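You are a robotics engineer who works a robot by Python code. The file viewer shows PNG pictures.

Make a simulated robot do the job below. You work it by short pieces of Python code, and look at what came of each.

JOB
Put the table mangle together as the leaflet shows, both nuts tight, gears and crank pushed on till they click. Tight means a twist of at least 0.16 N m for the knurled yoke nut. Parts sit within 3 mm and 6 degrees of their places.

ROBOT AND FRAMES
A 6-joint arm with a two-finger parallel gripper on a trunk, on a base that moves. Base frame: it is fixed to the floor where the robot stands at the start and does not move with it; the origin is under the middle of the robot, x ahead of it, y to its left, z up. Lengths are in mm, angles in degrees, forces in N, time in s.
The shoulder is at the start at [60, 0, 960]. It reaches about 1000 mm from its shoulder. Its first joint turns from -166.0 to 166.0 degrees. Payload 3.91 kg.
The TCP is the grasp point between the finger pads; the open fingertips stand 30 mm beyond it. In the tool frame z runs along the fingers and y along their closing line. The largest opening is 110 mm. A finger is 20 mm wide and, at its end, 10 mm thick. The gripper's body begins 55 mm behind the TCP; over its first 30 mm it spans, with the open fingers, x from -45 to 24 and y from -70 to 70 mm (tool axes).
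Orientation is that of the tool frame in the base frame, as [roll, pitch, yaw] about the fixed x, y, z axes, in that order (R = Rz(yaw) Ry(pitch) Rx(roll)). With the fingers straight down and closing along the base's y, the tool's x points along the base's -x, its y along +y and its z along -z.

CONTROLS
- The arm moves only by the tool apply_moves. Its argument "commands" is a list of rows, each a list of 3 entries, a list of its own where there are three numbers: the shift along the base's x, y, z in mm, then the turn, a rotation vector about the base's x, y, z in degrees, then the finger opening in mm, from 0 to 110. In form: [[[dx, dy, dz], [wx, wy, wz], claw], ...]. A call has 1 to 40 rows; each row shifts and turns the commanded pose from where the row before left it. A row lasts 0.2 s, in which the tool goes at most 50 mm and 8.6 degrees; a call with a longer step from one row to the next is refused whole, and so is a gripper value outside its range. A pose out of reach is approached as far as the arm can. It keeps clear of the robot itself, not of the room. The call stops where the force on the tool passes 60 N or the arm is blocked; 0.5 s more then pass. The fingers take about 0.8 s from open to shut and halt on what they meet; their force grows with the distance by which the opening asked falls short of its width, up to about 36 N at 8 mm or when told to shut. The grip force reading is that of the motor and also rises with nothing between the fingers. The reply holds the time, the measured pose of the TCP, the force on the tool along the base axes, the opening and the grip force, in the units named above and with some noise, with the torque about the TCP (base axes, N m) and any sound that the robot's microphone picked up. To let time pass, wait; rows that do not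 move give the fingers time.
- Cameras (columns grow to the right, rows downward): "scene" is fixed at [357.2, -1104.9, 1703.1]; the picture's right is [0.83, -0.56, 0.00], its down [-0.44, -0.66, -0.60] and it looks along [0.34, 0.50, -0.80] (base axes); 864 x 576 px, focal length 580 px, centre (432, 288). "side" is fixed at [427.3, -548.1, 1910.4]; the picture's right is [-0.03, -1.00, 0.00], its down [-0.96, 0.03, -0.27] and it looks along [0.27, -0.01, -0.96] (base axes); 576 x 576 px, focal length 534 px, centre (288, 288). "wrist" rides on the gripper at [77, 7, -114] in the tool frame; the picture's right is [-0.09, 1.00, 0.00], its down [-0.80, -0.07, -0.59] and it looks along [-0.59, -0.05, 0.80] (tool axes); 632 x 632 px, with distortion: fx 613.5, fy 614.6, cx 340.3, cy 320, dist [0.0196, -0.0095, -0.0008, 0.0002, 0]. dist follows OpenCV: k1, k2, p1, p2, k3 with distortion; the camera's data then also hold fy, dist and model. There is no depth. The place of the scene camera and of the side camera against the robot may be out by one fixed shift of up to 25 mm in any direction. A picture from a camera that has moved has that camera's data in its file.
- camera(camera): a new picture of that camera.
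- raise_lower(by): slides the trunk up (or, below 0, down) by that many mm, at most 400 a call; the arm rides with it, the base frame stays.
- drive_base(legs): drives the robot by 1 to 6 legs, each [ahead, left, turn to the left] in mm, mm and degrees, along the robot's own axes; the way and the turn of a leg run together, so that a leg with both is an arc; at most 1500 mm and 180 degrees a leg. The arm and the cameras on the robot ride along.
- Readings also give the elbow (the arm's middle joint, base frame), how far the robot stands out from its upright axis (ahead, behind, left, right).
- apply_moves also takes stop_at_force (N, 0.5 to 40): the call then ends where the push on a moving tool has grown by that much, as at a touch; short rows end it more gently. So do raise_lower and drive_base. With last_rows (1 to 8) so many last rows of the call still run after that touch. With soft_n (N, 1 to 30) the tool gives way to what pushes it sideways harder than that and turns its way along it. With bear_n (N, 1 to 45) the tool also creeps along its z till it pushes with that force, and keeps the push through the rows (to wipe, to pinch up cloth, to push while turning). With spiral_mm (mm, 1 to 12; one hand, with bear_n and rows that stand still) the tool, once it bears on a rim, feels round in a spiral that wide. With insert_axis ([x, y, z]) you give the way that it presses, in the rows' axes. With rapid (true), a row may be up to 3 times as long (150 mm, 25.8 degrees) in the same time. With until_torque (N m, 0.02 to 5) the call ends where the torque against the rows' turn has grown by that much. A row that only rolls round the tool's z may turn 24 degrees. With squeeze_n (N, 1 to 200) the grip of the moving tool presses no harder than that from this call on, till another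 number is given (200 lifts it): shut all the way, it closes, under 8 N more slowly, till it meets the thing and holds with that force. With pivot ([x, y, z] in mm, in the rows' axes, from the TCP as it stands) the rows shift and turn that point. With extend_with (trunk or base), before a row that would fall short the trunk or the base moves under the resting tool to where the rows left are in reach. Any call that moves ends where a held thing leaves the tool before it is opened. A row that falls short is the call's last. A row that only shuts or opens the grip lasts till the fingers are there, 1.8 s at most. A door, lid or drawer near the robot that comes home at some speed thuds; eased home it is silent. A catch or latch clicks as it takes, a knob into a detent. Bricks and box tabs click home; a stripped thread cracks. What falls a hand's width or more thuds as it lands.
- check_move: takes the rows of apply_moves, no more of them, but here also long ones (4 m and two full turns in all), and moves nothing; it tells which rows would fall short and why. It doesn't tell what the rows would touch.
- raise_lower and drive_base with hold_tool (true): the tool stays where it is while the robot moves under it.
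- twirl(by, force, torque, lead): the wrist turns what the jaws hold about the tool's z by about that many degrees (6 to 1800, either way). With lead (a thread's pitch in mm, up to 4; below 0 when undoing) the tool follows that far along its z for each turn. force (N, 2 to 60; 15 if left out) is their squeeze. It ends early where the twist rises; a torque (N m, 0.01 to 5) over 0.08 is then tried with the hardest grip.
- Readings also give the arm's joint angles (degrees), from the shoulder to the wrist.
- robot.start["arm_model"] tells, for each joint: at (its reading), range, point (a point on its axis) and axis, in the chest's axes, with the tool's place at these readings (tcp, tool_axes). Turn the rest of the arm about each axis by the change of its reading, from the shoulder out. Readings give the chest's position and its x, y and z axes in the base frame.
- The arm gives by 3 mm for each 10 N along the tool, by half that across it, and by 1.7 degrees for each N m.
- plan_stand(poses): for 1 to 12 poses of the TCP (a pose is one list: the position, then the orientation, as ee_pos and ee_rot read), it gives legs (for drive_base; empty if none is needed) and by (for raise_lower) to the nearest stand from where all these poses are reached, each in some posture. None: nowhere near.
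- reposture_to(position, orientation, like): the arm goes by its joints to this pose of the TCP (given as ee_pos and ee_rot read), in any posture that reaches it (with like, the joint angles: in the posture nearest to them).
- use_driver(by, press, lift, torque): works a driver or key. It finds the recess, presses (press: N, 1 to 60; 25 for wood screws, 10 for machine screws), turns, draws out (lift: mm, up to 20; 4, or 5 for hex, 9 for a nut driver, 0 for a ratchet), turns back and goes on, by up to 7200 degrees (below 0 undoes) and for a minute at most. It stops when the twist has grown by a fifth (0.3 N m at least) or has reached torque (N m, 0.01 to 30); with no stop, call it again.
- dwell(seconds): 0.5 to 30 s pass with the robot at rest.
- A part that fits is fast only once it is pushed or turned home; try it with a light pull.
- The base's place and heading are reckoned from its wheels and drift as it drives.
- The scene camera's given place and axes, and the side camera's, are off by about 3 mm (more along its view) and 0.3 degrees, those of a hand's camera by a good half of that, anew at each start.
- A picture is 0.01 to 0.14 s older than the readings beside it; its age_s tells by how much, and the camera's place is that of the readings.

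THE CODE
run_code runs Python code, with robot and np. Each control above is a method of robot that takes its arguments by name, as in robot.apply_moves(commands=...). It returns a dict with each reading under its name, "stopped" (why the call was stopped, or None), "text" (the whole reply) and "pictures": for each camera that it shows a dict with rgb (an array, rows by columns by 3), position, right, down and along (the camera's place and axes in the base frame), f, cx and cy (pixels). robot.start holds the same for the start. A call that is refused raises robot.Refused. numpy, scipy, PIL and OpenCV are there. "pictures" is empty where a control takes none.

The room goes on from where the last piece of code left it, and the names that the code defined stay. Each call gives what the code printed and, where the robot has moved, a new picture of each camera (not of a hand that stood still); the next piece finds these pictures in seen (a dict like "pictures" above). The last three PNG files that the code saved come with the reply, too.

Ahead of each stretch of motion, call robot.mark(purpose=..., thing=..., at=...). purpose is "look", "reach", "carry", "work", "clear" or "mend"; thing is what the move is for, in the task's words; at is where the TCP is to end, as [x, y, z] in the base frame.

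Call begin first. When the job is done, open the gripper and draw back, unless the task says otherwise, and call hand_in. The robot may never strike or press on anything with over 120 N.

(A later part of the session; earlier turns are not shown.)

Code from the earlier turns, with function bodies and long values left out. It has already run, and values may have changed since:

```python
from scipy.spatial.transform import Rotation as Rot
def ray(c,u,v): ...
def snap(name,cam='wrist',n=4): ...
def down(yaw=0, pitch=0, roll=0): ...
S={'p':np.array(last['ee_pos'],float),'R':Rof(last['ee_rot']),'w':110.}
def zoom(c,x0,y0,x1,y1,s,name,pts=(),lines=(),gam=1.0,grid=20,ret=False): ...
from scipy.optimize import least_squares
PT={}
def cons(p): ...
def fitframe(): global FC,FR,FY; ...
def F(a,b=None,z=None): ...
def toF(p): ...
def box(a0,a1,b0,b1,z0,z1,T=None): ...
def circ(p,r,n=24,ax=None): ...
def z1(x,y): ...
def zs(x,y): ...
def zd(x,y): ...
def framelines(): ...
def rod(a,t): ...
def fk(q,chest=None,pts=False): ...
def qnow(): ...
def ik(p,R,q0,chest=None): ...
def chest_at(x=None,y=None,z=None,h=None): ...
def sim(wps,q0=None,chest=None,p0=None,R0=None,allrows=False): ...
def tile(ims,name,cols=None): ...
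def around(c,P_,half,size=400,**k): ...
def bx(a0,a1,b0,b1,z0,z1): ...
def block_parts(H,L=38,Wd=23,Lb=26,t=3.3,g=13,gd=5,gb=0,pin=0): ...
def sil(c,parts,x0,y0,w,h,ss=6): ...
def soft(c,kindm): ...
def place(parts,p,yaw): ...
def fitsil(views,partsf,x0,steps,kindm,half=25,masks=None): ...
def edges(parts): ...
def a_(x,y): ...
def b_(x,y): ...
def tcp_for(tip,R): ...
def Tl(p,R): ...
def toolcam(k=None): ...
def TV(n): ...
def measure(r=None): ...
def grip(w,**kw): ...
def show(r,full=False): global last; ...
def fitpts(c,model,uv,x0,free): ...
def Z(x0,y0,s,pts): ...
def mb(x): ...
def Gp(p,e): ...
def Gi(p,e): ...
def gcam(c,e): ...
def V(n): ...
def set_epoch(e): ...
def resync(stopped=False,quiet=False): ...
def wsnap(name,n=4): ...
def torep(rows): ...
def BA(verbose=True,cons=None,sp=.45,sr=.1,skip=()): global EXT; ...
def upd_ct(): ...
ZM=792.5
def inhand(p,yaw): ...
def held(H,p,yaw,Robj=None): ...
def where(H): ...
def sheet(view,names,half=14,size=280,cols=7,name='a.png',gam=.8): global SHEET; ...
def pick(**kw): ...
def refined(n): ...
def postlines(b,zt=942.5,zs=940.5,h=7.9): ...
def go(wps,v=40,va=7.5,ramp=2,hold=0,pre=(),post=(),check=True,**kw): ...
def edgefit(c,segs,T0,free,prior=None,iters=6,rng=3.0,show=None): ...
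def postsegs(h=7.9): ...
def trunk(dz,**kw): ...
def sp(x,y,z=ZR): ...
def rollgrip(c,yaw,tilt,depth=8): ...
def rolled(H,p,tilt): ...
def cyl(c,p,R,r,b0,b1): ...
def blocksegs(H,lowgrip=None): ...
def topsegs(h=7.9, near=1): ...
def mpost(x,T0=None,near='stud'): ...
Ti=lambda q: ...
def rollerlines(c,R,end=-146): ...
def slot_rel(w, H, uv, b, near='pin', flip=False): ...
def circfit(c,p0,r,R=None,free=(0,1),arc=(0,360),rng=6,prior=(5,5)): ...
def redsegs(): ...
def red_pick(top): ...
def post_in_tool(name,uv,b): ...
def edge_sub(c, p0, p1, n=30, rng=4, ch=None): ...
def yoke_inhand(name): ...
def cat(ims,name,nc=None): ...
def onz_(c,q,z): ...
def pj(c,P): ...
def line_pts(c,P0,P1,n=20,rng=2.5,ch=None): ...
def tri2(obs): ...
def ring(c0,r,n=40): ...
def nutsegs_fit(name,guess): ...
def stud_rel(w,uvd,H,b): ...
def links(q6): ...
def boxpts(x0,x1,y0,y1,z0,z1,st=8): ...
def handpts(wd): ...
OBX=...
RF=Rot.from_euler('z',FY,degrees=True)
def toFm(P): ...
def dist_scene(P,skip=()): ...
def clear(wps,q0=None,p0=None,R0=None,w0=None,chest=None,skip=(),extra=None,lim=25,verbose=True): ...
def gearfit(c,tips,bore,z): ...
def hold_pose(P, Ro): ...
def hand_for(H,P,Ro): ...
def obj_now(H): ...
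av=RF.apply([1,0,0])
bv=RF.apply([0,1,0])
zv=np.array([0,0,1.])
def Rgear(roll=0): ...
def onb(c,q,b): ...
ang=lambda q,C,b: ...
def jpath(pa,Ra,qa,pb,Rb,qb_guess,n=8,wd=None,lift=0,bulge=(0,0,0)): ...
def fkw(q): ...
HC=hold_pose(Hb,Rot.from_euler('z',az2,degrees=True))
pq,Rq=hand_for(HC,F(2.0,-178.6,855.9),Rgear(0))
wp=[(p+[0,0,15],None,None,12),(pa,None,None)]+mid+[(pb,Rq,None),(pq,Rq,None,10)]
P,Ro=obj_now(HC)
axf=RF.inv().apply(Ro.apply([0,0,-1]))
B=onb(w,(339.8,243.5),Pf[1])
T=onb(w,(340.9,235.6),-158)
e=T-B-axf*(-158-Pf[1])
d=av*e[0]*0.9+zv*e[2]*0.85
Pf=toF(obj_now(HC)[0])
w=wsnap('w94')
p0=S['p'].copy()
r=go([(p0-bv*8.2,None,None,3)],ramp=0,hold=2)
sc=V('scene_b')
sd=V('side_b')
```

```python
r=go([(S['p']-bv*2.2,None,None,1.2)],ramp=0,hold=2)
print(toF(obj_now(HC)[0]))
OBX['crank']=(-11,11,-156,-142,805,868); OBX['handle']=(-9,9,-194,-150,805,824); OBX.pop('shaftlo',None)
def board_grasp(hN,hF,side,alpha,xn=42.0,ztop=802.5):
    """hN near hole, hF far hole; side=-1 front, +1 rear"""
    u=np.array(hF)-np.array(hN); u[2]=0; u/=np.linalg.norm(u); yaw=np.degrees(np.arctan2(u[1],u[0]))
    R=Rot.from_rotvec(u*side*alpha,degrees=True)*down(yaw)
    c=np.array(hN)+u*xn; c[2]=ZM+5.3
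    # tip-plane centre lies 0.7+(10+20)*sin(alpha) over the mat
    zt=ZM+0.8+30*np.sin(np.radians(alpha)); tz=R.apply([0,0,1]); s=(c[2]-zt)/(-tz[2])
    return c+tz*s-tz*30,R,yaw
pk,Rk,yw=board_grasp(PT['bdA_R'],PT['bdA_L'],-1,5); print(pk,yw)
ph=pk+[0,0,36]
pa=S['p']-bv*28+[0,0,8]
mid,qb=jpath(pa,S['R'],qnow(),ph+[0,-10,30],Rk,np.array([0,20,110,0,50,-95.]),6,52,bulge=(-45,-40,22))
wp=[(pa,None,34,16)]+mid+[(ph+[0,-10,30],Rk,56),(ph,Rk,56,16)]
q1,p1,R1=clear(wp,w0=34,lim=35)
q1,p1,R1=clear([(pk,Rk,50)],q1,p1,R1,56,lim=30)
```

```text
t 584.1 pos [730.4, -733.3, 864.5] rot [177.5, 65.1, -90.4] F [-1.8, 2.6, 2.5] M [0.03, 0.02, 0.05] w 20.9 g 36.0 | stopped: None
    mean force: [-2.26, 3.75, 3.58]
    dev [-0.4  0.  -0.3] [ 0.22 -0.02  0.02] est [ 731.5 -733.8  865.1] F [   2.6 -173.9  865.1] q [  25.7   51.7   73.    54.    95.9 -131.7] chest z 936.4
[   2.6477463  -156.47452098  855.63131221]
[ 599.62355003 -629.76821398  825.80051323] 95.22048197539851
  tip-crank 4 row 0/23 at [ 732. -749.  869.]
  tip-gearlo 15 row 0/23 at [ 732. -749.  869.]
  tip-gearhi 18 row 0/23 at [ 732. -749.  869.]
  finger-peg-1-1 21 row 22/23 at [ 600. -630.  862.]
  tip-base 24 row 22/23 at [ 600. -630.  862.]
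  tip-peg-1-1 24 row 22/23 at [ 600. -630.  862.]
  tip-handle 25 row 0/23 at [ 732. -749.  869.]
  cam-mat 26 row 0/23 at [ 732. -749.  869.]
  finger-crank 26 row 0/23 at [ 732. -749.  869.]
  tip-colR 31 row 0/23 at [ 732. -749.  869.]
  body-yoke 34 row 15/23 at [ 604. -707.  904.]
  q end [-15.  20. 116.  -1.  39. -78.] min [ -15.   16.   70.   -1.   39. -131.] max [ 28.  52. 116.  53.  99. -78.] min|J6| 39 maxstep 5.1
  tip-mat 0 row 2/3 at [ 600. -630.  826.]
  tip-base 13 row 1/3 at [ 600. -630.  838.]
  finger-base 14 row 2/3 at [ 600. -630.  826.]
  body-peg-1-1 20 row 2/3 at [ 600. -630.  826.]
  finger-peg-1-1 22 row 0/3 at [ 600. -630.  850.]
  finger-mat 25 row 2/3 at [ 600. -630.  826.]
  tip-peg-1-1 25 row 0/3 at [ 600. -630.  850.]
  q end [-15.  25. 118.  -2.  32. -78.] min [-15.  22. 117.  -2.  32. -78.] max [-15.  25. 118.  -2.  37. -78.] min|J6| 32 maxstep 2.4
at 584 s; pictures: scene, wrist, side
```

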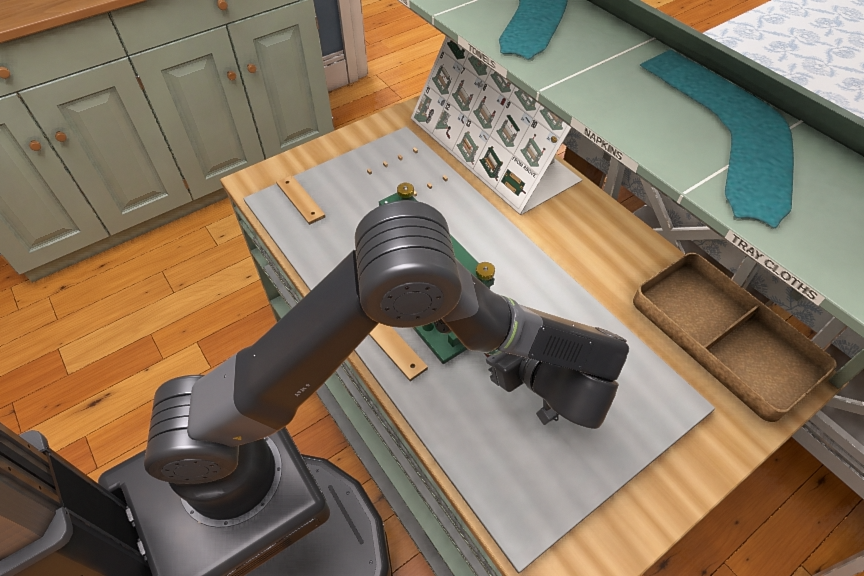

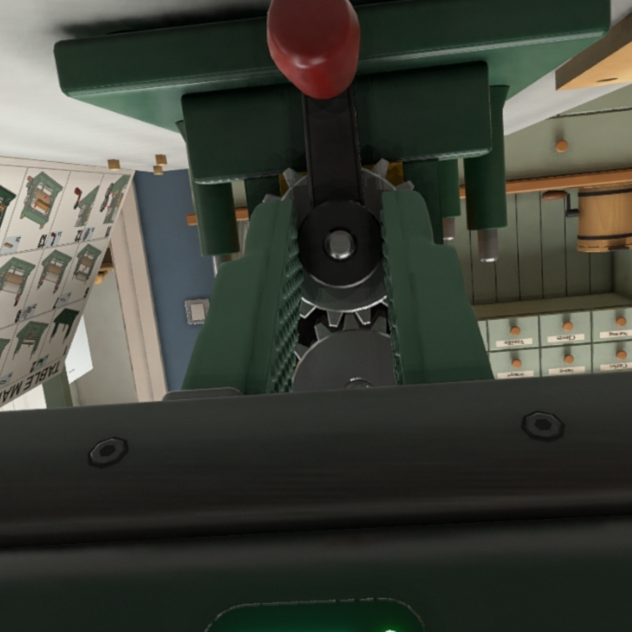

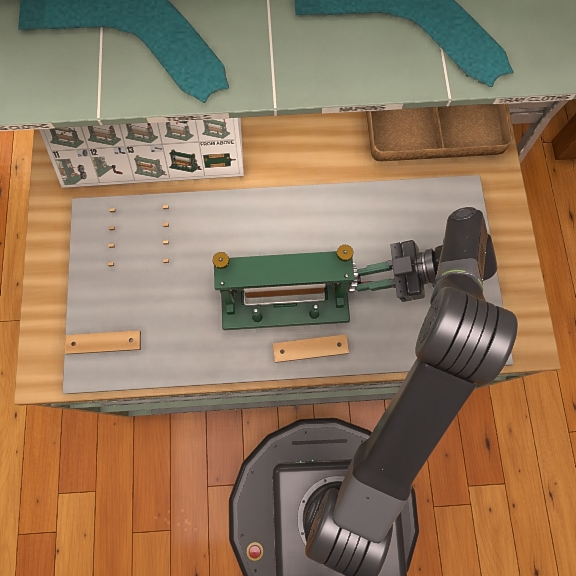

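```python
robot.mark(purpose="clear",thing="crank",at=[float(x) for x in pa.round()])
grip(36); resync(True,True)
robot.mark(purpose="reach",thing="front board",at=[float(x) for x in pk.round()])
wp[0]=(S['p']-bv*28+[0,0,8],None,36,16)
r=go(wp,v=40,va=8,hold=2)
w=wsnap('w95')
snap('scene_d','scene',4)
zoom(V('scene_d'),440,270,520,380,8,'z2.png')
zoom(w,220,0,460,400,2.5,'z1.png')
```

```text
t 585.4 pos [730.5, -733.6, 864.2] rot [177.3, 65.1, -90.5] F [-0.1, 0.0, 0.8] M [-0.01, -0.01, 0.0] w 35.8 g 0.1 | stopped: None
    mean force: [-0.13, 0.46, -0.49]
    dev [-0.2 -0.3 -0.5] [0.11 0.06 0.04] est [ 731.4 -733.9  864.9] F [   2.5 -174.   864.9] q [  25.7   51.7   73.1   54.    95.9 -131.7] chest z 936.4
t 589.5 pos [599.9, -631.4, 862.3] rot [-175.0, -0.1, -84.6] F [-0.6, 0.6, -0.1] M [0.02, 0.01, 0.03] w 55.9 g 0.1 | stopped: None
    mean force: [-0.13, -0.04, -0.21]
    dev [ 1.9 -2.9  0.1] [-0.09 -0.07  0.15] est [ 600.7 -631.4  861.9] F [-124.7  -67.2  861.9] q [-14.9  19.8 116.   -1.7  39.2 -78.8] chest z 935.6
at 590 s; pictures: scene, wrist, side, z2.png, z1.png
```

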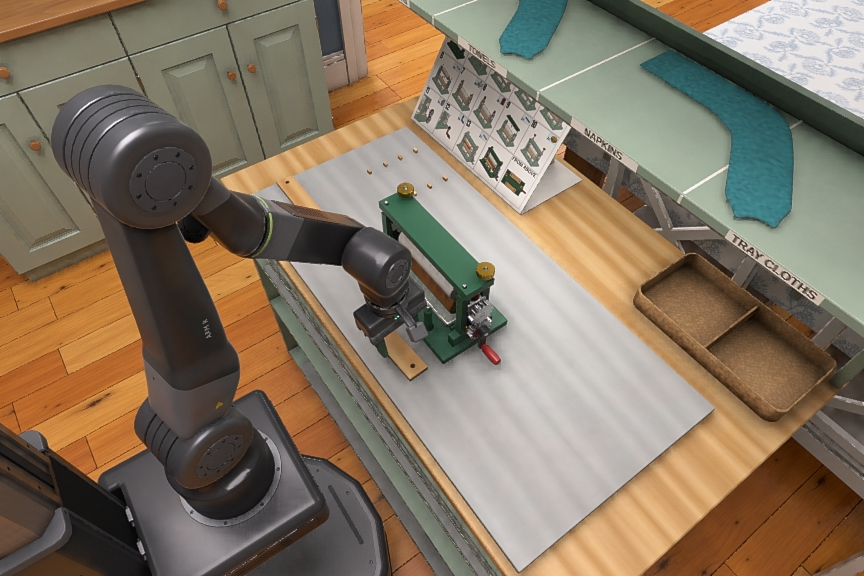

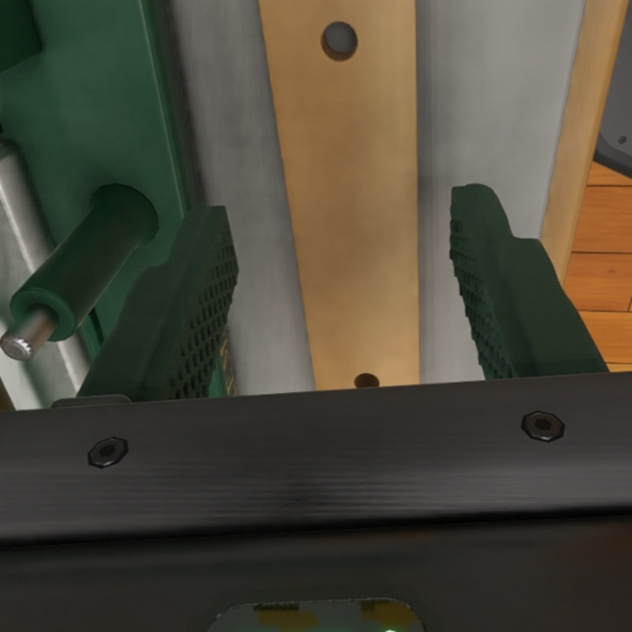

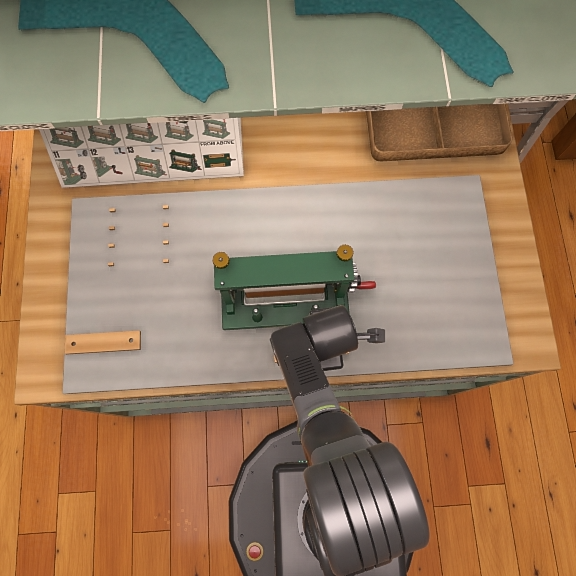

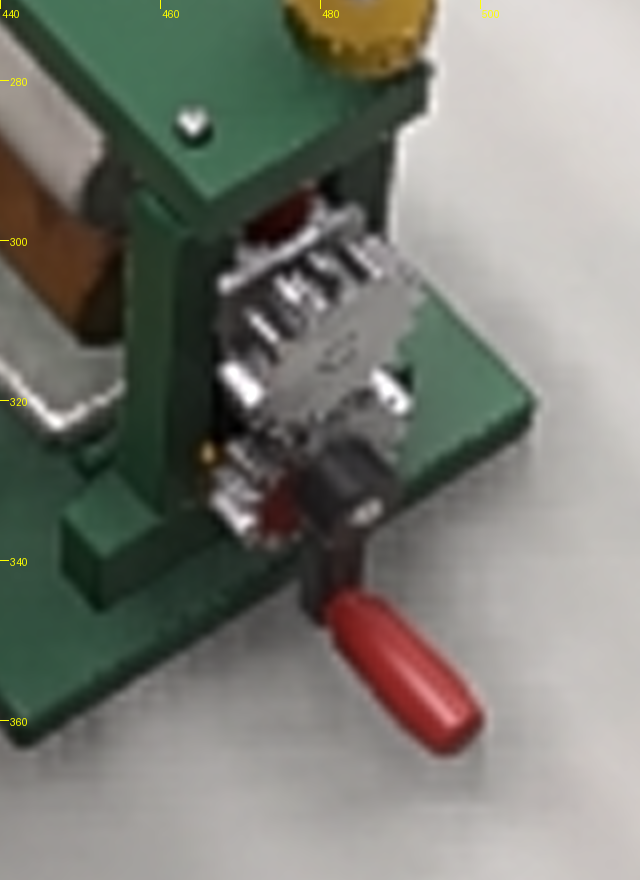

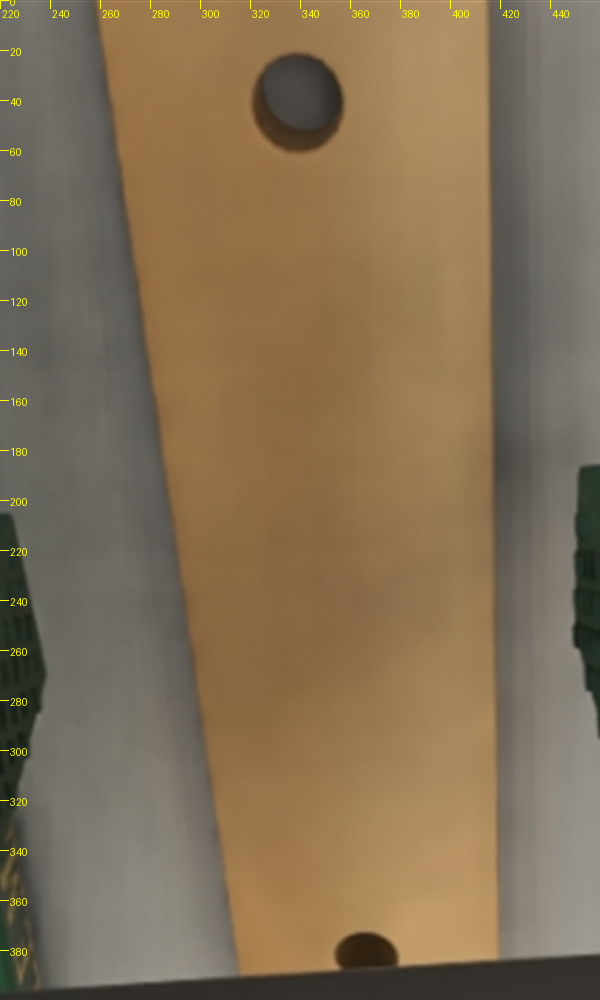

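```python
for z in (801.5,802.5,803.5):
    hN=onz_(w,(339.0,41.0),z); hF=onz_(w,(366.3,382.0),z)
    D=np.linalg.norm(onz_(w,(320.6,41),z)-onz_(w,(357.4,41),z))
    eL=np.array([onz_(w,q,z) for q in edge_sub(w,(259,5),(315,385),20,4)]); eR=np.array([onz_(w,q,z) for q in edge_sub(w,(415.5,5),(419.5,378),20,4)])
    u=(hF-hN)/np.linalg.norm(hF-hN); n=np.array([u[1],-u[0],0])
    kL=np.polyfit((eL-hN)@u,(eL-hN)@n,1); kR=np.polyfit((eR-hN)@u,(eR-hN)@n,1)
    print(z,hN.round(1),hF.round(1),'span %.1f D %.2f'%(np.linalg.norm(hF-hN),D),'yaw %.2f'%np.degrees(np.arctan2(u[1],u[0])),np.degrees(kL[0]).round(2),kL[1].round(2),np.degrees(kR[0]).round(2),kR[1].round(2))
print('peg top',toF(onz_(w,(16.5,348.5),875.7)))
zoom(w,0,280,100,380,8,'z1.png',gam=0.7)
print('pin dia',np.linalg.norm(onz_(w,(1,341),875)-onz_(w,(33,354),875)))
# hole's lower rim
print(onz_(w,(342.5,32.5),792.4),onz_(w,(342.5,32.5),794.4))
```

```text
801.5 [ 606.8 -670.1  801.5] [ 596.2 -549.5  801.5] span 121.1 D 9.77 yaw 95.05 -0.05 19.89 0.04 -19.98
802.5 [ 606.7 -670.3  802.5] [ 596.1 -550.4  802.5] span 120.4 D 9.71 yaw 95.05 -0.05 19.78 0.04 -19.86
803.5 [ 606.6 -670.6  803.5] [ 596.1 -551.3  803.5] span 119.7 D 9.65 yaw 95.05 -0.05 19.66 0.04 -19.75
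peg top [-52.87001854 -59.17598846 875.7       ]
pin dia 7.170397554399142
[ 606.69622981 -670.28280084  792.4       ] [ 606.52268462 -670.70381553  794.4       ]
at 590 s; pictures: z1.png
```

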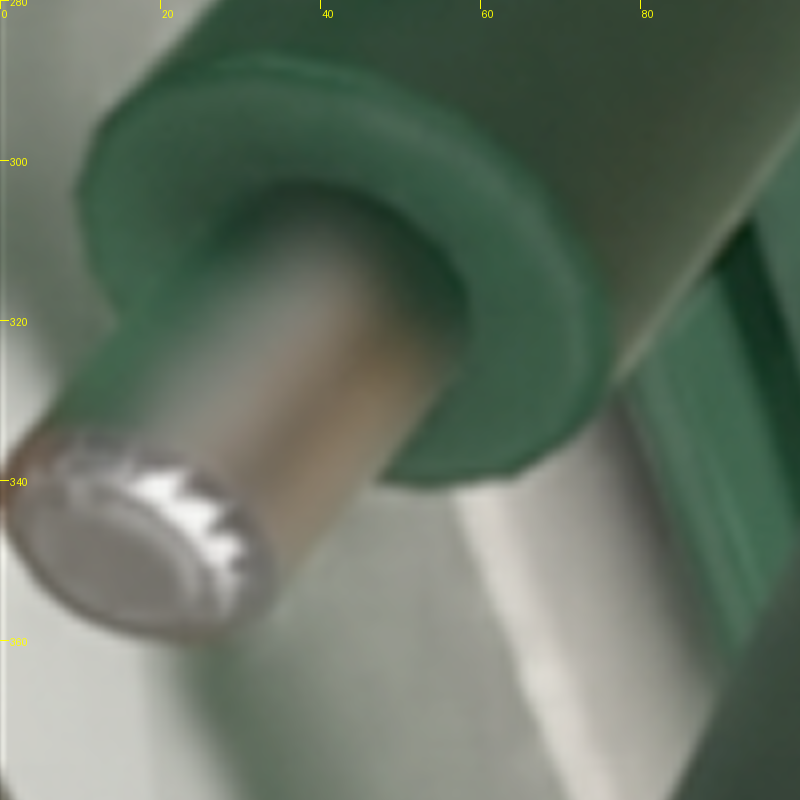

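```python
hN=onz_(w,(339.0,41.0),802.6); hF=onz_(w,(366.3,382.0),802.6)
pk,Rk,yw=board_grasp(hN,hF,-1,5); print(pk,yw)
r=go([(pk+[0,0,9],Rk,52,12),(pk,Rk,49,4.5)],ramp=1,hold=1,stop_at_force=6)
w=wsnap('w96')
grip(0,squeeze_n=20)
w=wsnap('w97')
cat([zoom(V('w96'),200,0,460,400,2.2,'t.png',ret=True),zoom(w,200,0,460,400,2.2,'t.png',ret=True)],'z1.png')
```

```text
[ 600.5849127  -628.74237543  825.80051323] 95.05077362655578
t 591.5 pos [598.4, -629.3, 825.7] rot [-175.1, -0.2, -85.1] F [0.1, -0.1, 0.2] M [0.01, 0.01, 0.03] w 49.2 g 0.0 | stopped: None
    dev [-1.8 -1.4 -0.5] [-0.21  0.08 -0.15] est [ 599.6 -629.5  825.6] F [-125.8  -65.3  825.6] q [-15.3  25.  118.2  -2.2  32.  -77.3] chest z 935.6
t 592.5 pos [598.0, -629.8, 826.1] rot [-175.0, 0.0, -85.0] F [0.9, 0.3, -0.6] M [-0.01, -0.01, -0.01] w 39.2 g 17.7 | stopped: None
    mean force: [-0.16, -0.05, -0.03]
    dev [-1.5 -1.7  0.1] [ 0.06 -0.02 -0.04] est [ 599.1 -630.1  825.7] F [-126.2  -65.9  825.7] q [-15.2  24.9 118.2  -1.8  32.  -77.8] chest z 935.6
at 592 s; pictures: scene, wrist, side, z1.png
```

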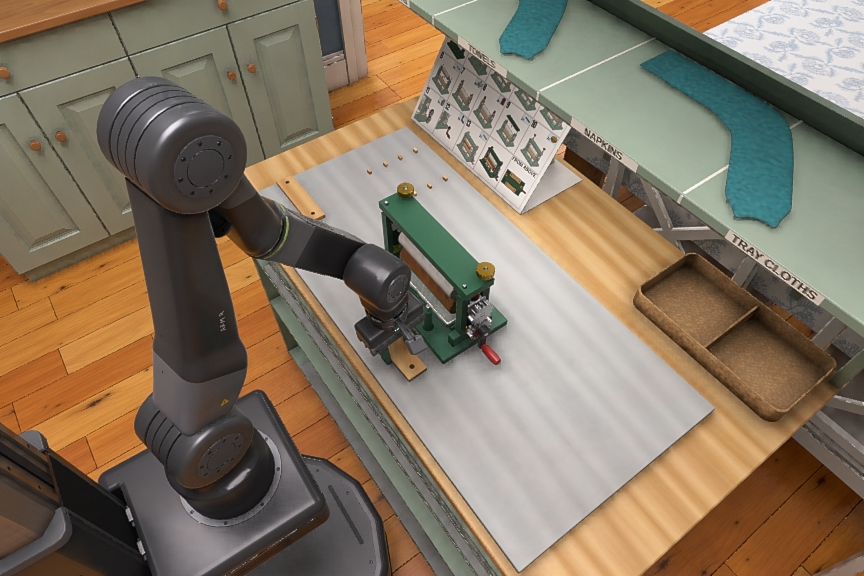

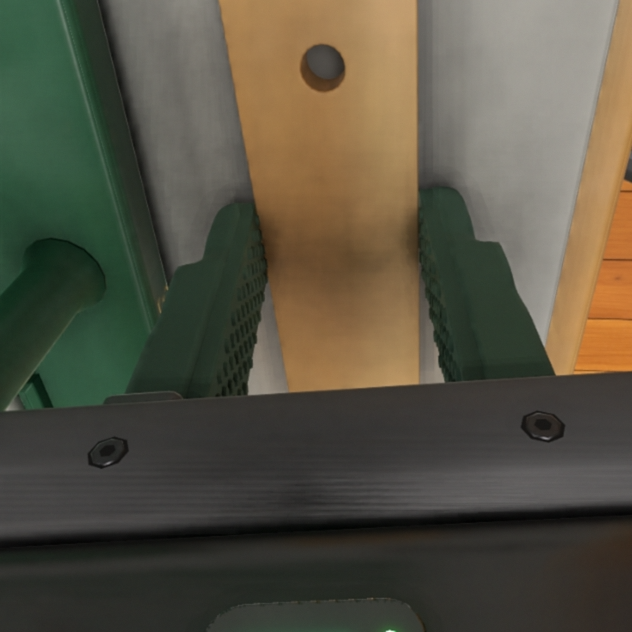

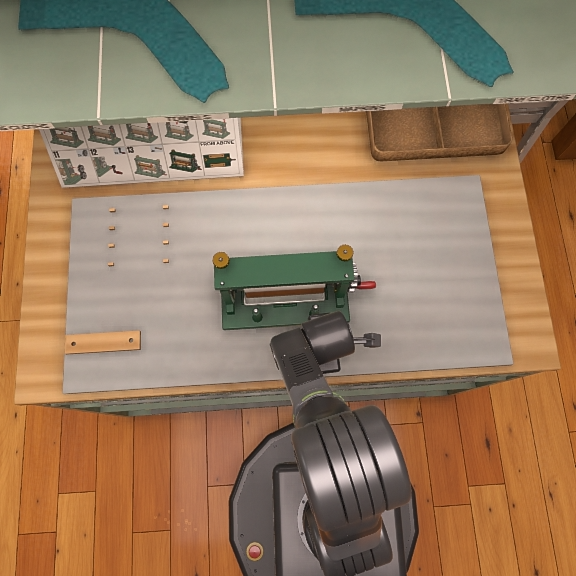

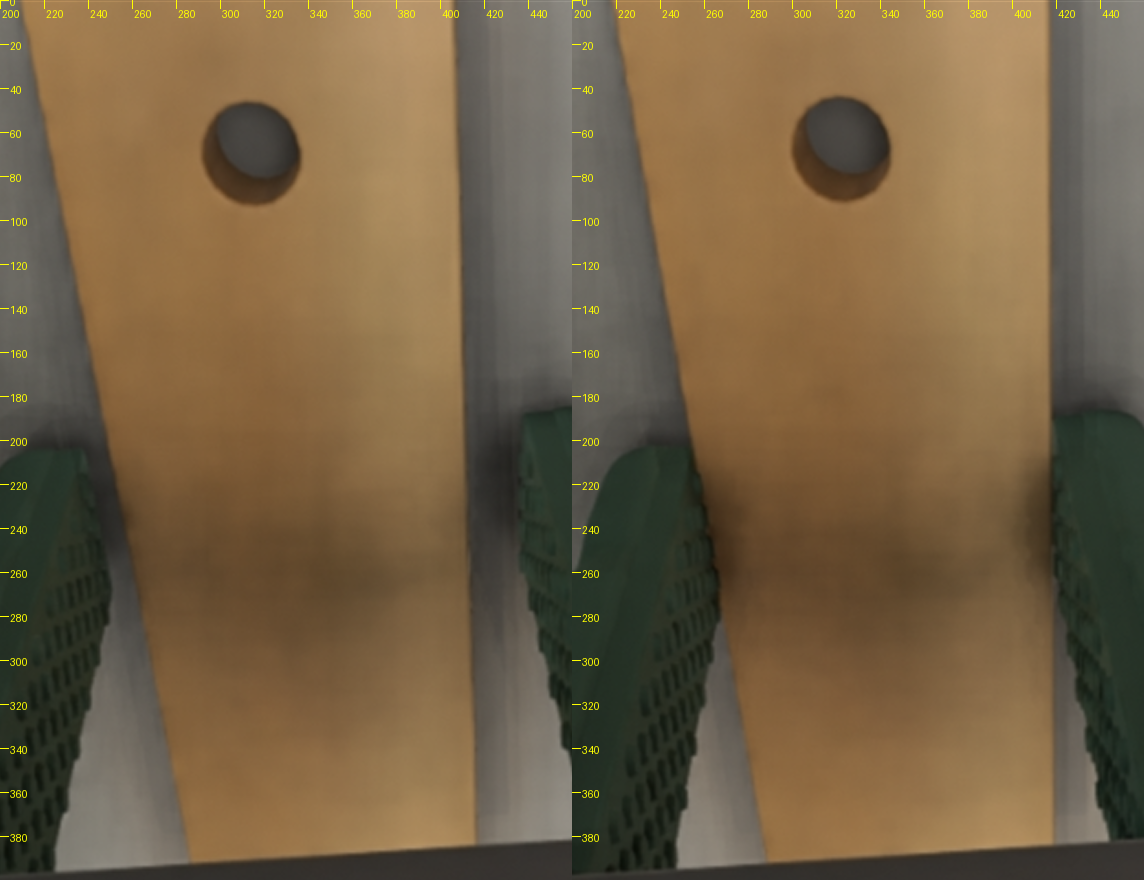

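```python
from scipy.ndimage import map_coordinates, gaussian_filter1d
BW=19.8; BRad=4.85; BT=10.0
def board_model(bottom_arc=None):
    P=[];T=[];G=[]
    for s in(-1,1):
        for x in list(np.linspace(-12,22,10))+list(np.linspace(62,84,5)):
            P.append([x,s*BW,0]);T.append([1,0,0]);G.append(0)
    for a in np.linspace(0,2*np.pi,24,endpoint=False):
        P.append([BRad*np.cos(a),BRad*np.sin(a),0]);T.append([-np.sin(a),np.cos(a),0]);G.append(1)
    if bottom_arc is not None:
        for a in np.radians(np.linspace(*bottom_arc,12)):
            P.append([BRad*np.cos(a),BRad*np.sin(a),-BT]);T.append([-np.sin(a),np.cos(a),0]);G.append(2)
    return np.array(P,float),np.array(T,float),np.array(G)
def fit_curve(t,model,H0,prior,rngs=(6,4,2.5,2),show=None):
    P,T,G=model; im=t['rgb'].astype(float); x=np.zeros(6)
    pose=lambda x:(H0[0]+H0[1].apply(x[:3]),H0[1]*Rot.from_rotvec(x[3:],degrees=True))
    for rng in rngs:
        p,R=pose(x); q=pj(t,R.apply(P)+p); d=pj(t,R.apply(P+T*.3)+p)-q; d/=np.linalg.norm(d,axis=1)[:,None]; n=np.c_[-d[:,1],d[:,0]]
        s=np.arange(-rng-1,rng+1.01,.1); E=[];K=[]
        for i in range(len(P)):
            if not(2<q[i,0]<629 and 2<q[i,1]<385): continue
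            pr=np.array([np.mean([map_coordinates(im[...,c_],[q[i,1]+s*n[i,1]+k*d[i,1],q[i,0]+s*n[i,0]+k*d[i,0]],order=1,mode='nearest') for k in(-1,0,1)],0) for c_ in range(3)])
            gr=np.linalg.norm(np.gradient(gaussian_filter1d(pr,6,axis=1),axis=1),axis=0); gr[:10]=0;gr[-10:]=0; j=gr.argmax()
            if gr[j]>0.35: E.append(q[i]+s[j]*n[i]);K.append(i)
        E=np.array(E);K=np.array(K)
        def res(x):
            p,R=pose(x); return np.r_[((pj(t,R.apply(P[K])+p)-E)*n[K]).sum(1),x/np.array(prior)*0.3]
        so=least_squares(res,x,loss='soft_l1',f_scale=0.4); x=so.x
    e=so.fun[:-6]; print('fit',x.round(2),'med %.2f'%np.median(np.abs(e)),len(K),'/',len(P))
    p,R=pose(x)
    if show: zoom(t,*show,'z1.png',pts=R.apply(P)+p)
    return p,R
hN=onz_(w,(322.6,67.7),802.6)
HB0=hold_pose(hN,Rot.from_euler('z',yw,degrees=True)); print(HB0[0],HB0[1].as_euler('xyz',degrees=True))
HB=fit_curve(TV('w97'),board_model((-95,35)),HB0,[3,3,3,6,3,3],show=(200,0,460,200,4))
print(HB[0],HB[1].as_euler('xyz',degrees=True),'world',(S['tR']*HB[1]).as_euler('xyz',degrees=True),S['tp']+S['tR'].apply(HB[0]))
```

```text
[42.06487422 -0.24633681 23.22922325] [-175.01162185    0.03587714  179.92805259]
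fit [ 0.01  0.06  0.6   0.01 -0.02 -0.54] med 0.15 65 / 66
[42.05521842 -0.23711077 22.6218298 ] [-175.00327706    0.00411235 -179.52841319] world [ 0.00822929 -0.01561872 94.50653612] [ 604.99368123 -671.85025725  803.20428552]
at 592 s; pictures: z1.png
```

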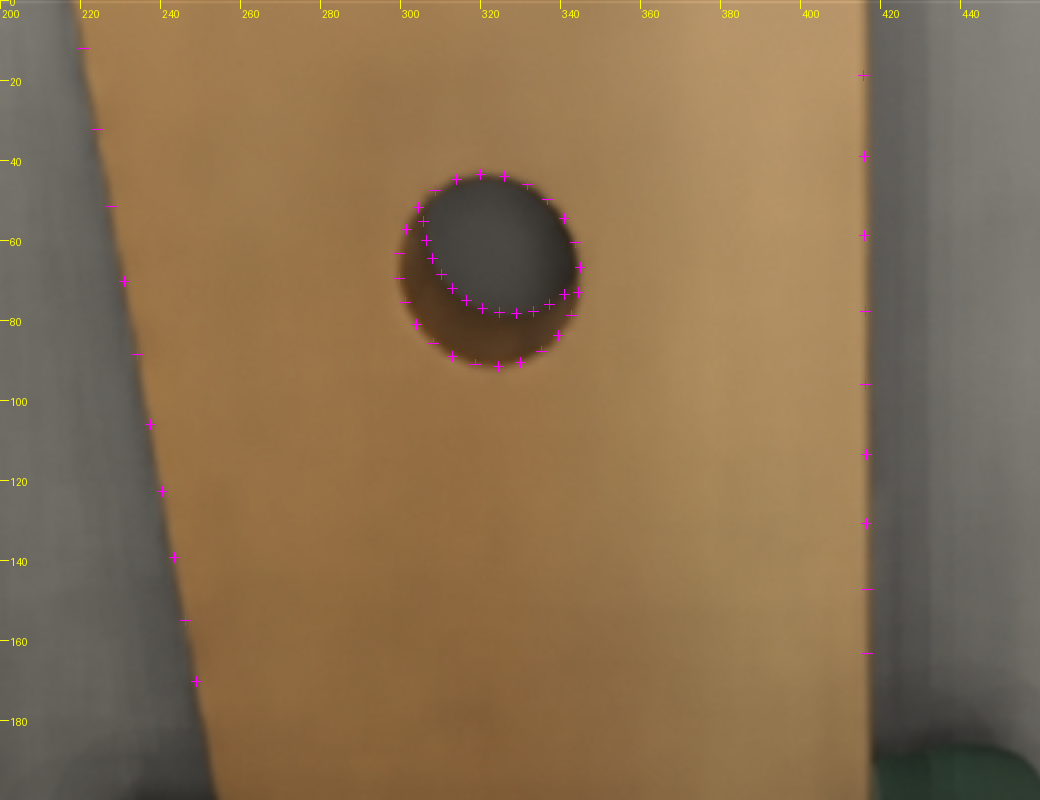

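```python
t=TV('w97'); wd=39.2
def onx(c,q,x):
    o,d=ray(c,*q); return o+d*(x-o[0])/d[0]
for q in [(253,204),(222,207),(209,232),(202,260),(177,266),(162,310),(150,335),(127,392),(420,189),(456,190),(468,215),(476,240),(499,243),(515,290),(532,320),(553,375)]:
    print(q,[ (round(abs(onx(t,q,x)[1])-wd/2,1),round(30-onx(t,q,x)[2],1)) for x in (10,8)])
def Rboard(beta,side,dyaw=0,pitch=0): return Rot.from_rotvec(bv*side*beta,degrees=True)*Rot.from_euler('z',FY+90+dyaw,degrees=True)*Rot.from_euler('y',-pitch,degrees=True)
def board_hand(H,side,beta,zb,da=0,db=0):
    Ro=Rboard(beta,side); Pb=F(side*53.8+da,-59.8+db,zb)   # near hole's bottom centre
    return hand_for(H,Pb+Ro.apply([0,0,BT]),Ro)
def clear2(p,R,wd):
    pts={'tip':boxpts(-10,10,wd/2,wd/2+10.5,5,30,1.5),'fing':boxpts(-10,10,wd/2,wd/2+16.5,-55,5,1.5),'body':boxpts(-24,24,-52,52,-100,-55,3)}
    out={}
    for k,X in pts.items():
        X=np.r_[X,X*[1,-1,1]]; Q=toFm(R.apply(X)+p)
        out[k]=(round((np.hypot(Q[:,0],Q[:,2]-901)-22).min(),1),round((np.hypot(Q[:,0],Q[:,2]-857)-22).min(),1),round(np.hypot(np.maximum(abs(Q[:,0])-29.2,0),np.maximum(np.maximum(945-Q[:,2],Q[:,2]-962),0)).min(),1))
    return out
for beta in (7.5,10):
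    for zb in (881,872,868,866,864):
        p,R=board_hand(HB,-1,beta,zb); print(beta,zb,clear2(p,R,39.2),clear2(p,R,43)['fing'])
```

```text
(253, 204) [(np.float64(1.8), np.float64(2.3)), (np.float64(2.7), np.float64(-2.0))]
(222, 207) [(np.float64(9.7), np.float64(2.6)), (np.float64(10.8), np.float64(-1.7))]
(209, 232) [(np.float64(10.8), np.float64(15.6)), (np.float64(11.9), np.float64(11.7))]
(202, 260) [(np.float64(10.0), np.float64(28.5)), (np.float64(11.1), np.float64(25.0))]
(177, 266) [(np.float64(15.2), np.float64(30.3)), (np.float64(16.5), np.float64(26.8))]
(162, 310) [(np.float64(14.6), np.float64(46.8)), (np.float64(15.8), np.float64(43.8))]
(150, 335) [(np.float64(14.9), np.float64(54.7)), (np.float64(16.2), np.float64(52.0))]
(127, 392) [(np.float64(14.8), np.float64(70.0)), (np.float64(16.1), np.float64(67.7))]
(420, 189) [(np.float64(1.1), np.float64(1.6)), (np.float64(1.5), np.float64(-2.7))]
(456, 190) [(np.float64(9.6), np.float64(3.9)), (np.float64(10.3), np.float64(-0.4))]
(468, 215) [(np.float64(10.4), np.float64(17.4)), (np.float64(11.0), np.float64(13.6))]
(476, 240) [(np.float64(10.2), np.float64(29.0)), (np.float64(10.8), np.float64(25.5))]
(499, 243) [(np.float64(14.6), np.float64(31.0)), (np.float64(15.4), np.float64(27.6))]
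(515, 290) [(np.float64(14.0), np.float64(48.7)), (np.float64(14.8), np.float64(45.8))]
(532, 320) [(np.float64(14.7), np.float64(58.2)), (np.float64(15.6), np.float64(55.6))]
(553, 375) [(np.float64(14.4), np.float64(72.5)), (np.float64(15.3), np.float64(70.4))]
7.5 881 {'tip': (np.float64(4.4), np.float64(19.3), np.float64(30.5)), 'fing': (np.float64(6.3), np.float64(41.6), np.float64(1.5)), 'body': (np.float64(57.8), np.float64(100.7), np.float64(13.9))} (np.float64(5.0), np.float64(41.3), np.float64(0.0))
7.5 872 {'tip': (np.float64(6.3), np.float64(12.5), np.float64(39.5)), 'fing': (np.float64(2.9), np.float64(33.4), np.float64(3.4)), 'body': (np.float64(49.2), np.float64(91.9), np.float64(5.0))} (np.float64(1.2), np.float64(33.0), np.float64(1.5))
7.5 868 {'tip': (np.float64(7.2), np.float64(9.8), np.float64(43.5)), 'fing': (np.float64(2.2), np.float64(29.8), np.float64(4.2)), 'body': (np.float64(45.4), np.float64(88.0), np.float64(1.5))} (np.float64(0.4), np.float64(29.3), np.float64(2.3))
7.5 866 {'tip': (np.float64(7.6), np.float64(8.6), np.float64(45.5)), 'fing': (np.float64(2.2), np.float64(28.0), np.float64(4.7)), 'body': (np.float64(43.5), np.float64(86.0), np.float64(0.0))} (np.float64(0.3), np.float64(27.5), np.float64(2.8))
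7.5 864 {'tip': (np.float64(8.1), np.float64(7.4), np.float64(47.5)), 'fing': (np.float64(2.3), np.float64(26.3), np.float64(5.1)), 'body': (np.float64(41.6), np.float64(84.1), np.float64(0.0))} (np.float64(0.4), np.float64(25.8), np.float64(3.2))
10 881 {'tip': (np.float64(4.7), np.float64(20.5), np.float64(29.6)), 'fing': (np.float64(8.3), np.float64(43.3), np.float64(3.9)), 'body': (np.float64(60.3), np.float64(102.7), np.float64(15.8))} (np.float64(7.1), np.float64(43.1), np.float64(2.0))
10 872 {'tip': (np.float64(7.0), np.float64(13.6), np.float64(38.5)), 'fing': (np.float64(4.7), np.float64(35.2), np.float64(6.2)), 'body': (np.float64(51.8), np.float64(94.0), np.float64(7.0))} (np.float64(3.0), np.float64(34.8), np.float64(4.3))
10 868 {'tip': (np.float64(8.0), np.float64(10.9), np.float64(42.5)), 'fing': (np.float64(3.9), np.float64(31.6), np.float64(7.2)), 'body': (np.float64(48.1), np.float64(90.1), np.float64(3.3))} (np.float64(2.1), np.float64(31.2), np.float64(5.3))
10 866 {'tip': (np.float64(8.6), np.float64(9.7), np.float64(44.5)), 'fing': (np.float64(3.7), np.float64(29.9), np.float64(7.7)), 'body': (np.float64(46.2), np.float64(88.2), np.float64(1.3))} (np.float64(1.9), np.float64(29.4), np.float64(5.8))
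10 864 {'tip': (np.float64(9.1), np.float64(8.5), np.float64(46.5)), 'fing': (np.float64(3.7), np.float64(28.2), np.float64(8.3)), 'body': (np.float64(44.4), np.float64(86.3), np.float64(0.0))} (np.float64(1.9), np.float64(27.7), np.float64(6.4))
at 592 s; pictures: none, as the robot has not moved
```

```python
BETA=9
pq,Rq=board_hand(HB,-1,BETA,881.5,da=0.9-1.5,db=0.5); print(pq)
p=S['p'].copy()
bp=HB[1].apply(boxpts(-19,139,-20,20,-10,0,5))+HB[0]
Rm=Rot.from_rotvec(0.5*(Rq*S['R'].inv()).as_rotvec())*S['R']
wp=[(p+[0,0,18],None,None,12),(p+[8,2,68],Rm,None),(pq+[-24,-2,18],Rq,None,25),(pq+[-7,0,7],Rq,None,14),(pq,Rq,None,5)]
clear(wp,w0=39.2,extra=bp,lim=14)
robot.mark(purpose="carry",thing="front board",at=[float(x) for x in (pq-[0,0,12]).round()])
r=go(wp,v=32,hold=2,stop_at_force=None) if False else go(wp,v=32,hold=2)
w=wsnap('w98')
zoom(w,200,0,460,200,4,'z2.png')
```

```text
[ 661.7382084  -579.34824749  913.18306524]
  tip-roll 4 row 10/11 at [ 662. -579.  913.]
  finger-roll 4 row 10/11 at [ 662. -579.  913.]
  finger-yoke 4 row 10/11 at [ 662. -579.  913.]
  held-peg-1-1 5 row 10/11 at [ 662. -579.  913.]
  held-peg-1+1 5 row 10/11 at [ 662. -579.  913.]
  held-mat 13 row 0/11 at [ 600. -630.  838.]
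  held-roll 13 row 10/11 at [ 662. -579.  913.]
  tip-mat 13 row 0/11 at [ 600. -630.  838.]
  tip-peg-1-1 13 row 5/11 at [ 620. -608.  909.]
  q end [-21.  18. 108.  -7.  41. -66.] min [-22.  14. 108.  -7.  35. -78.] max [-15.  23. 117.  -2.  43. -65.] min|J6| 35 maxstep 4.1
t 595.4 pos [661.5, -580.7, 913.1] rot [-165.9, -0.5, -87.5] F [0.0, 0.1, 0.3] M [-0.05, 0.01, -0.04] w 39.2 g 17.7 | stopped: None
    mean force: [-0.03, 0.22, -0.4]
    dev [ 1.  -2.2  0.5] [-0.3  -0.12  0.1 ] est [ 662.3 -580.5  913.4] F [-61.5 -18.5 913.4] q [-21.5  18.2 108.3  -7.7  40.5 -65.2] chest z 935.6
at 595 s; pictures: scene, wrist, side, z2.png
```

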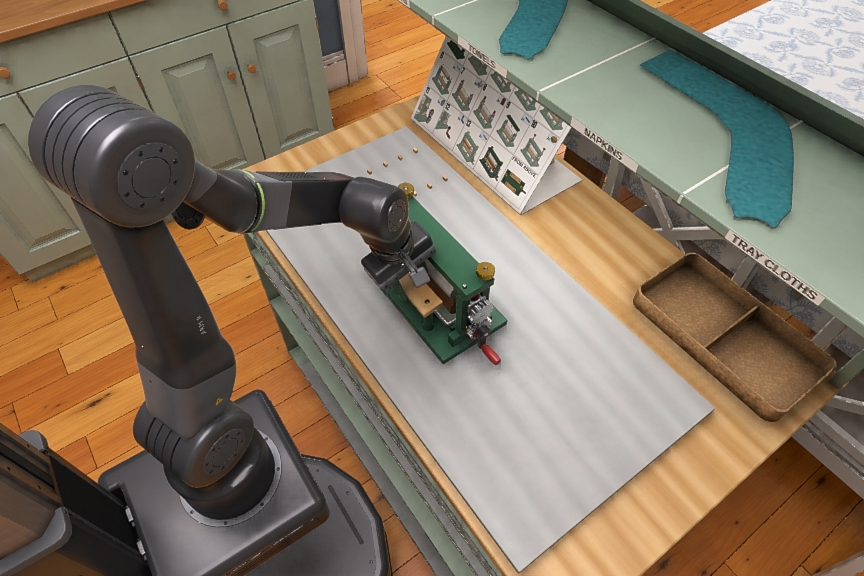

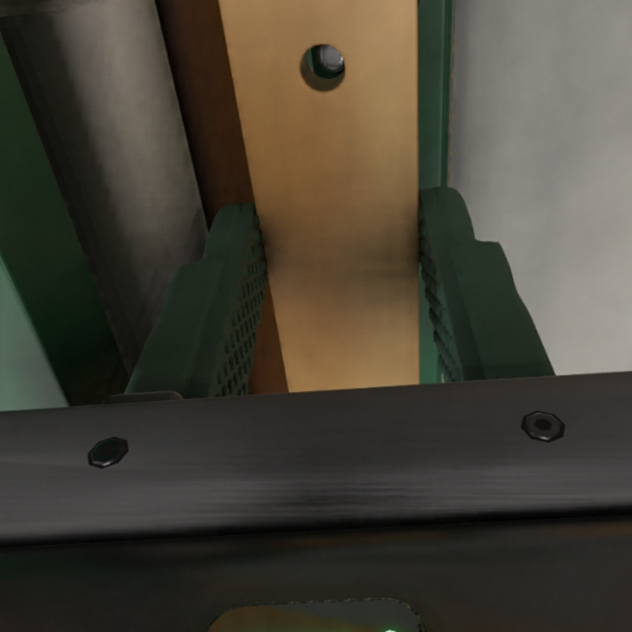

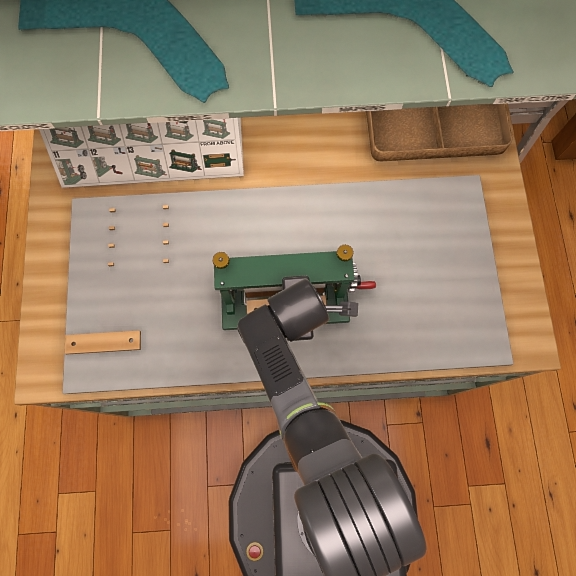

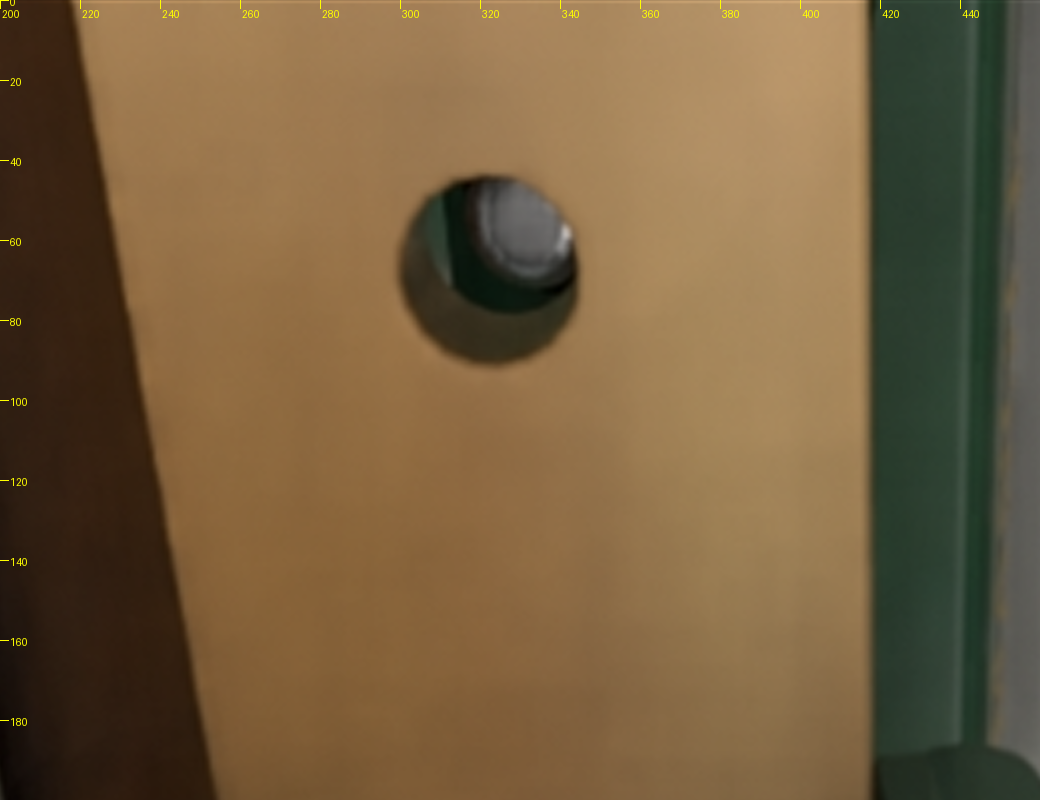

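```python
HB=fit_curve(TV('w98'),board_model(None),HB,[1,1,1,0.3,1,1])
def holes_now(H):
    P,Ro=obj_now(H); return toF(P+Ro.apply([0,0,-BT])),toF(P+Ro.apply([119.8,0,-BT]))
n_,f_=holes_now(HB); print('holes',n_.round(2),f_.round(2))
pin=toF(onz_(w,(331.2,56.3),875.7)); print('pin',pin.round(2))
def edge_ab(c,q0,q1,z,rng=4,ch=None,n=16):
    P=np.array([toF(onz_(c,q,z)) for q in edge_sub(c,q0,q1,n,rng,ch)]); k=np.polyfit(P[:,1],P[:,0],1); e=np.polyval(k,P[:,1])-P[:,0]; m=abs(e)<2*np.median(abs(e))+.02; k=np.polyfit(P[m,1],P[m,0],1)
    print('  z %.0f a0 %.2f slope %.2f deg rms %.2f  b %.0f..%.0f'%(z,k[1],np.degrees(k[0]),np.std(e[m]),P[0,1],P[-1,1])); return k
print('base top edge'); edge_ab(w,(444.3,5),(440,180),814,2.5)
print('base outer'); edge_ab(w,(451.5,5),(446,180),796,3)
print('white roller silhouette'); edge_ab(w,(156,5),(207,228),897,4)
print('yoke lower'); edge_ab(w,(2,15),(128,372),945,5)
print('yoke top'); edge_ab(w,(2,262),(66,400),962,5)
print('board slope',np.degrees((f_[0]-n_[0])/(f_[1]-n_[1])))
zoom(w,295,38,350,98,14,'z1.png',gam=0.6)
```

```text
fit [-0.3   0.16  0.97 -0.11  0.38 -0.09] med 0.11 53 / 54
holes [-54.11 -60.98 882.86] [-53.96  58.82 881.66]
pin [-52.86 -59.11 875.7 ]
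base top edge
  z 814 a0 -71.95 slope 0.21 deg rms 0.01  b -58..-2
base outer
  z 796 a0 -72.41 slope 0.11 deg rms 0.02  b -55..6
white roller silhouette
  z 897 a0 -22.40 slope 0.13 deg rms 0.01  b -75..-24
yoke lower
  z 945 a0 -24.58 slope 1.24 deg rms 0.13  b -82..-17
yoke top
  z 962 a0 -25.81 slope 0.81 deg rms 0.07  b -53..-26
board slope 0.07218752914762633
at 595 s; pictures: z1.png
```

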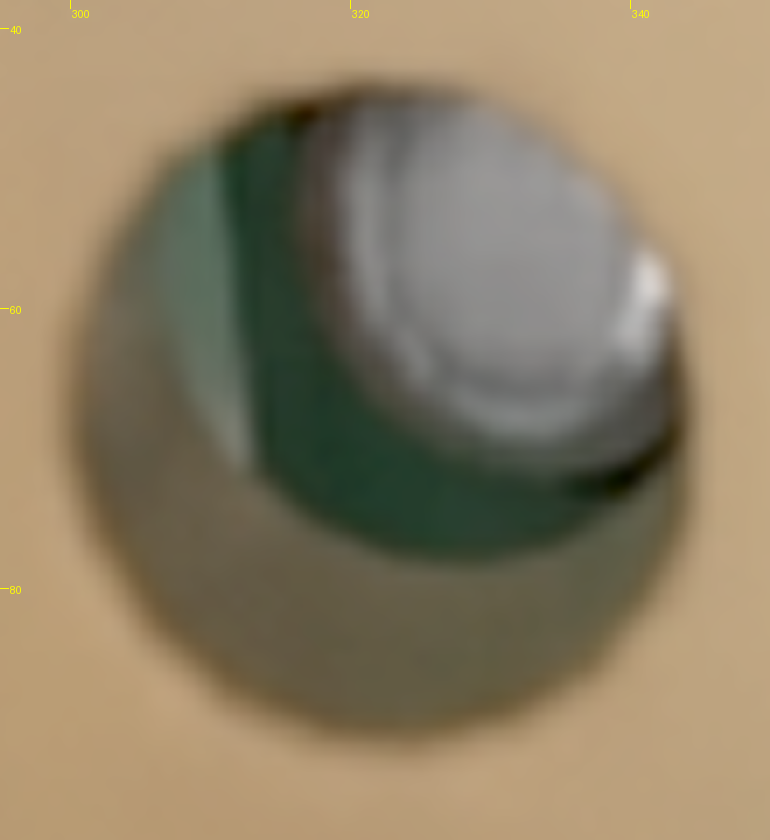

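```python
HB=fit_curve(TV('w97'),board_model((-95,35)),HB0,[3,3,3,6,3,3])
n_,f_=holes_now(HB); print(n_.round(2),f_.round(2))
e=pin-n_; print(e)
p0=S['p'].copy(); d=av*e[0]*0.95+bv*e[1]*0.95
r=go([(p0+d+[0,0,-2.5],None,None,1.6),(p0+d+[0,0,-(n_[2]-869.3)],None,None,2.2)],ramp=0,hold=1,stop_at_force=5)
n_,f_=holes_now(HB); print(n_.round(2),f_.round(2))
w=wsnap('w99')
zoom(w,200,0,460,200,4,'z1.png',gam=0.7)
snap('scene_e','scene',4); zoom(V('scene_e'),350,235,470,345,8,'z2.png')
```

```text
fit [ 0.01  0.06  0.6   0.01 -0.02 -0.54] med 0.15 65 / 66
[-53.81 -60.62 881.92] [-53.97  59.18 881.48]
[ 0.94936996  1.50820909 -6.2235013 ]
t 597.4 pos [660.5, -578.0, 905.3] rot [-165.6, -0.3, -87.7] F [-0.2, -1.1, 0.8] M [-0.07, -0.03, -0.01] w 39.2 g 17.2 | stopped: stopped in row 7: the force on the tool changed by as much as was asked; the commanded pose now lies on the row's line, as far along as the tool got
    stopped in row 7: the force on the tool changed by as much as was asked; the commanded pose now lies on the row's line, as far along as the tool got
    dev [-1.3 -0.   4.9] [-0.13 -0.38 -0.06] est [ 661.5 -578.5  905.6] F [-62.2 -16.4 905.6] q [-22.   18.9 109.1  -8.4  38.8 -63.9] chest z 935.6
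[-54.42 -58.53 874.15] [-54.35  61.27 873.7 ]
at 597 s; pictures: scene, wrist, side, z1.png, z2.png
```

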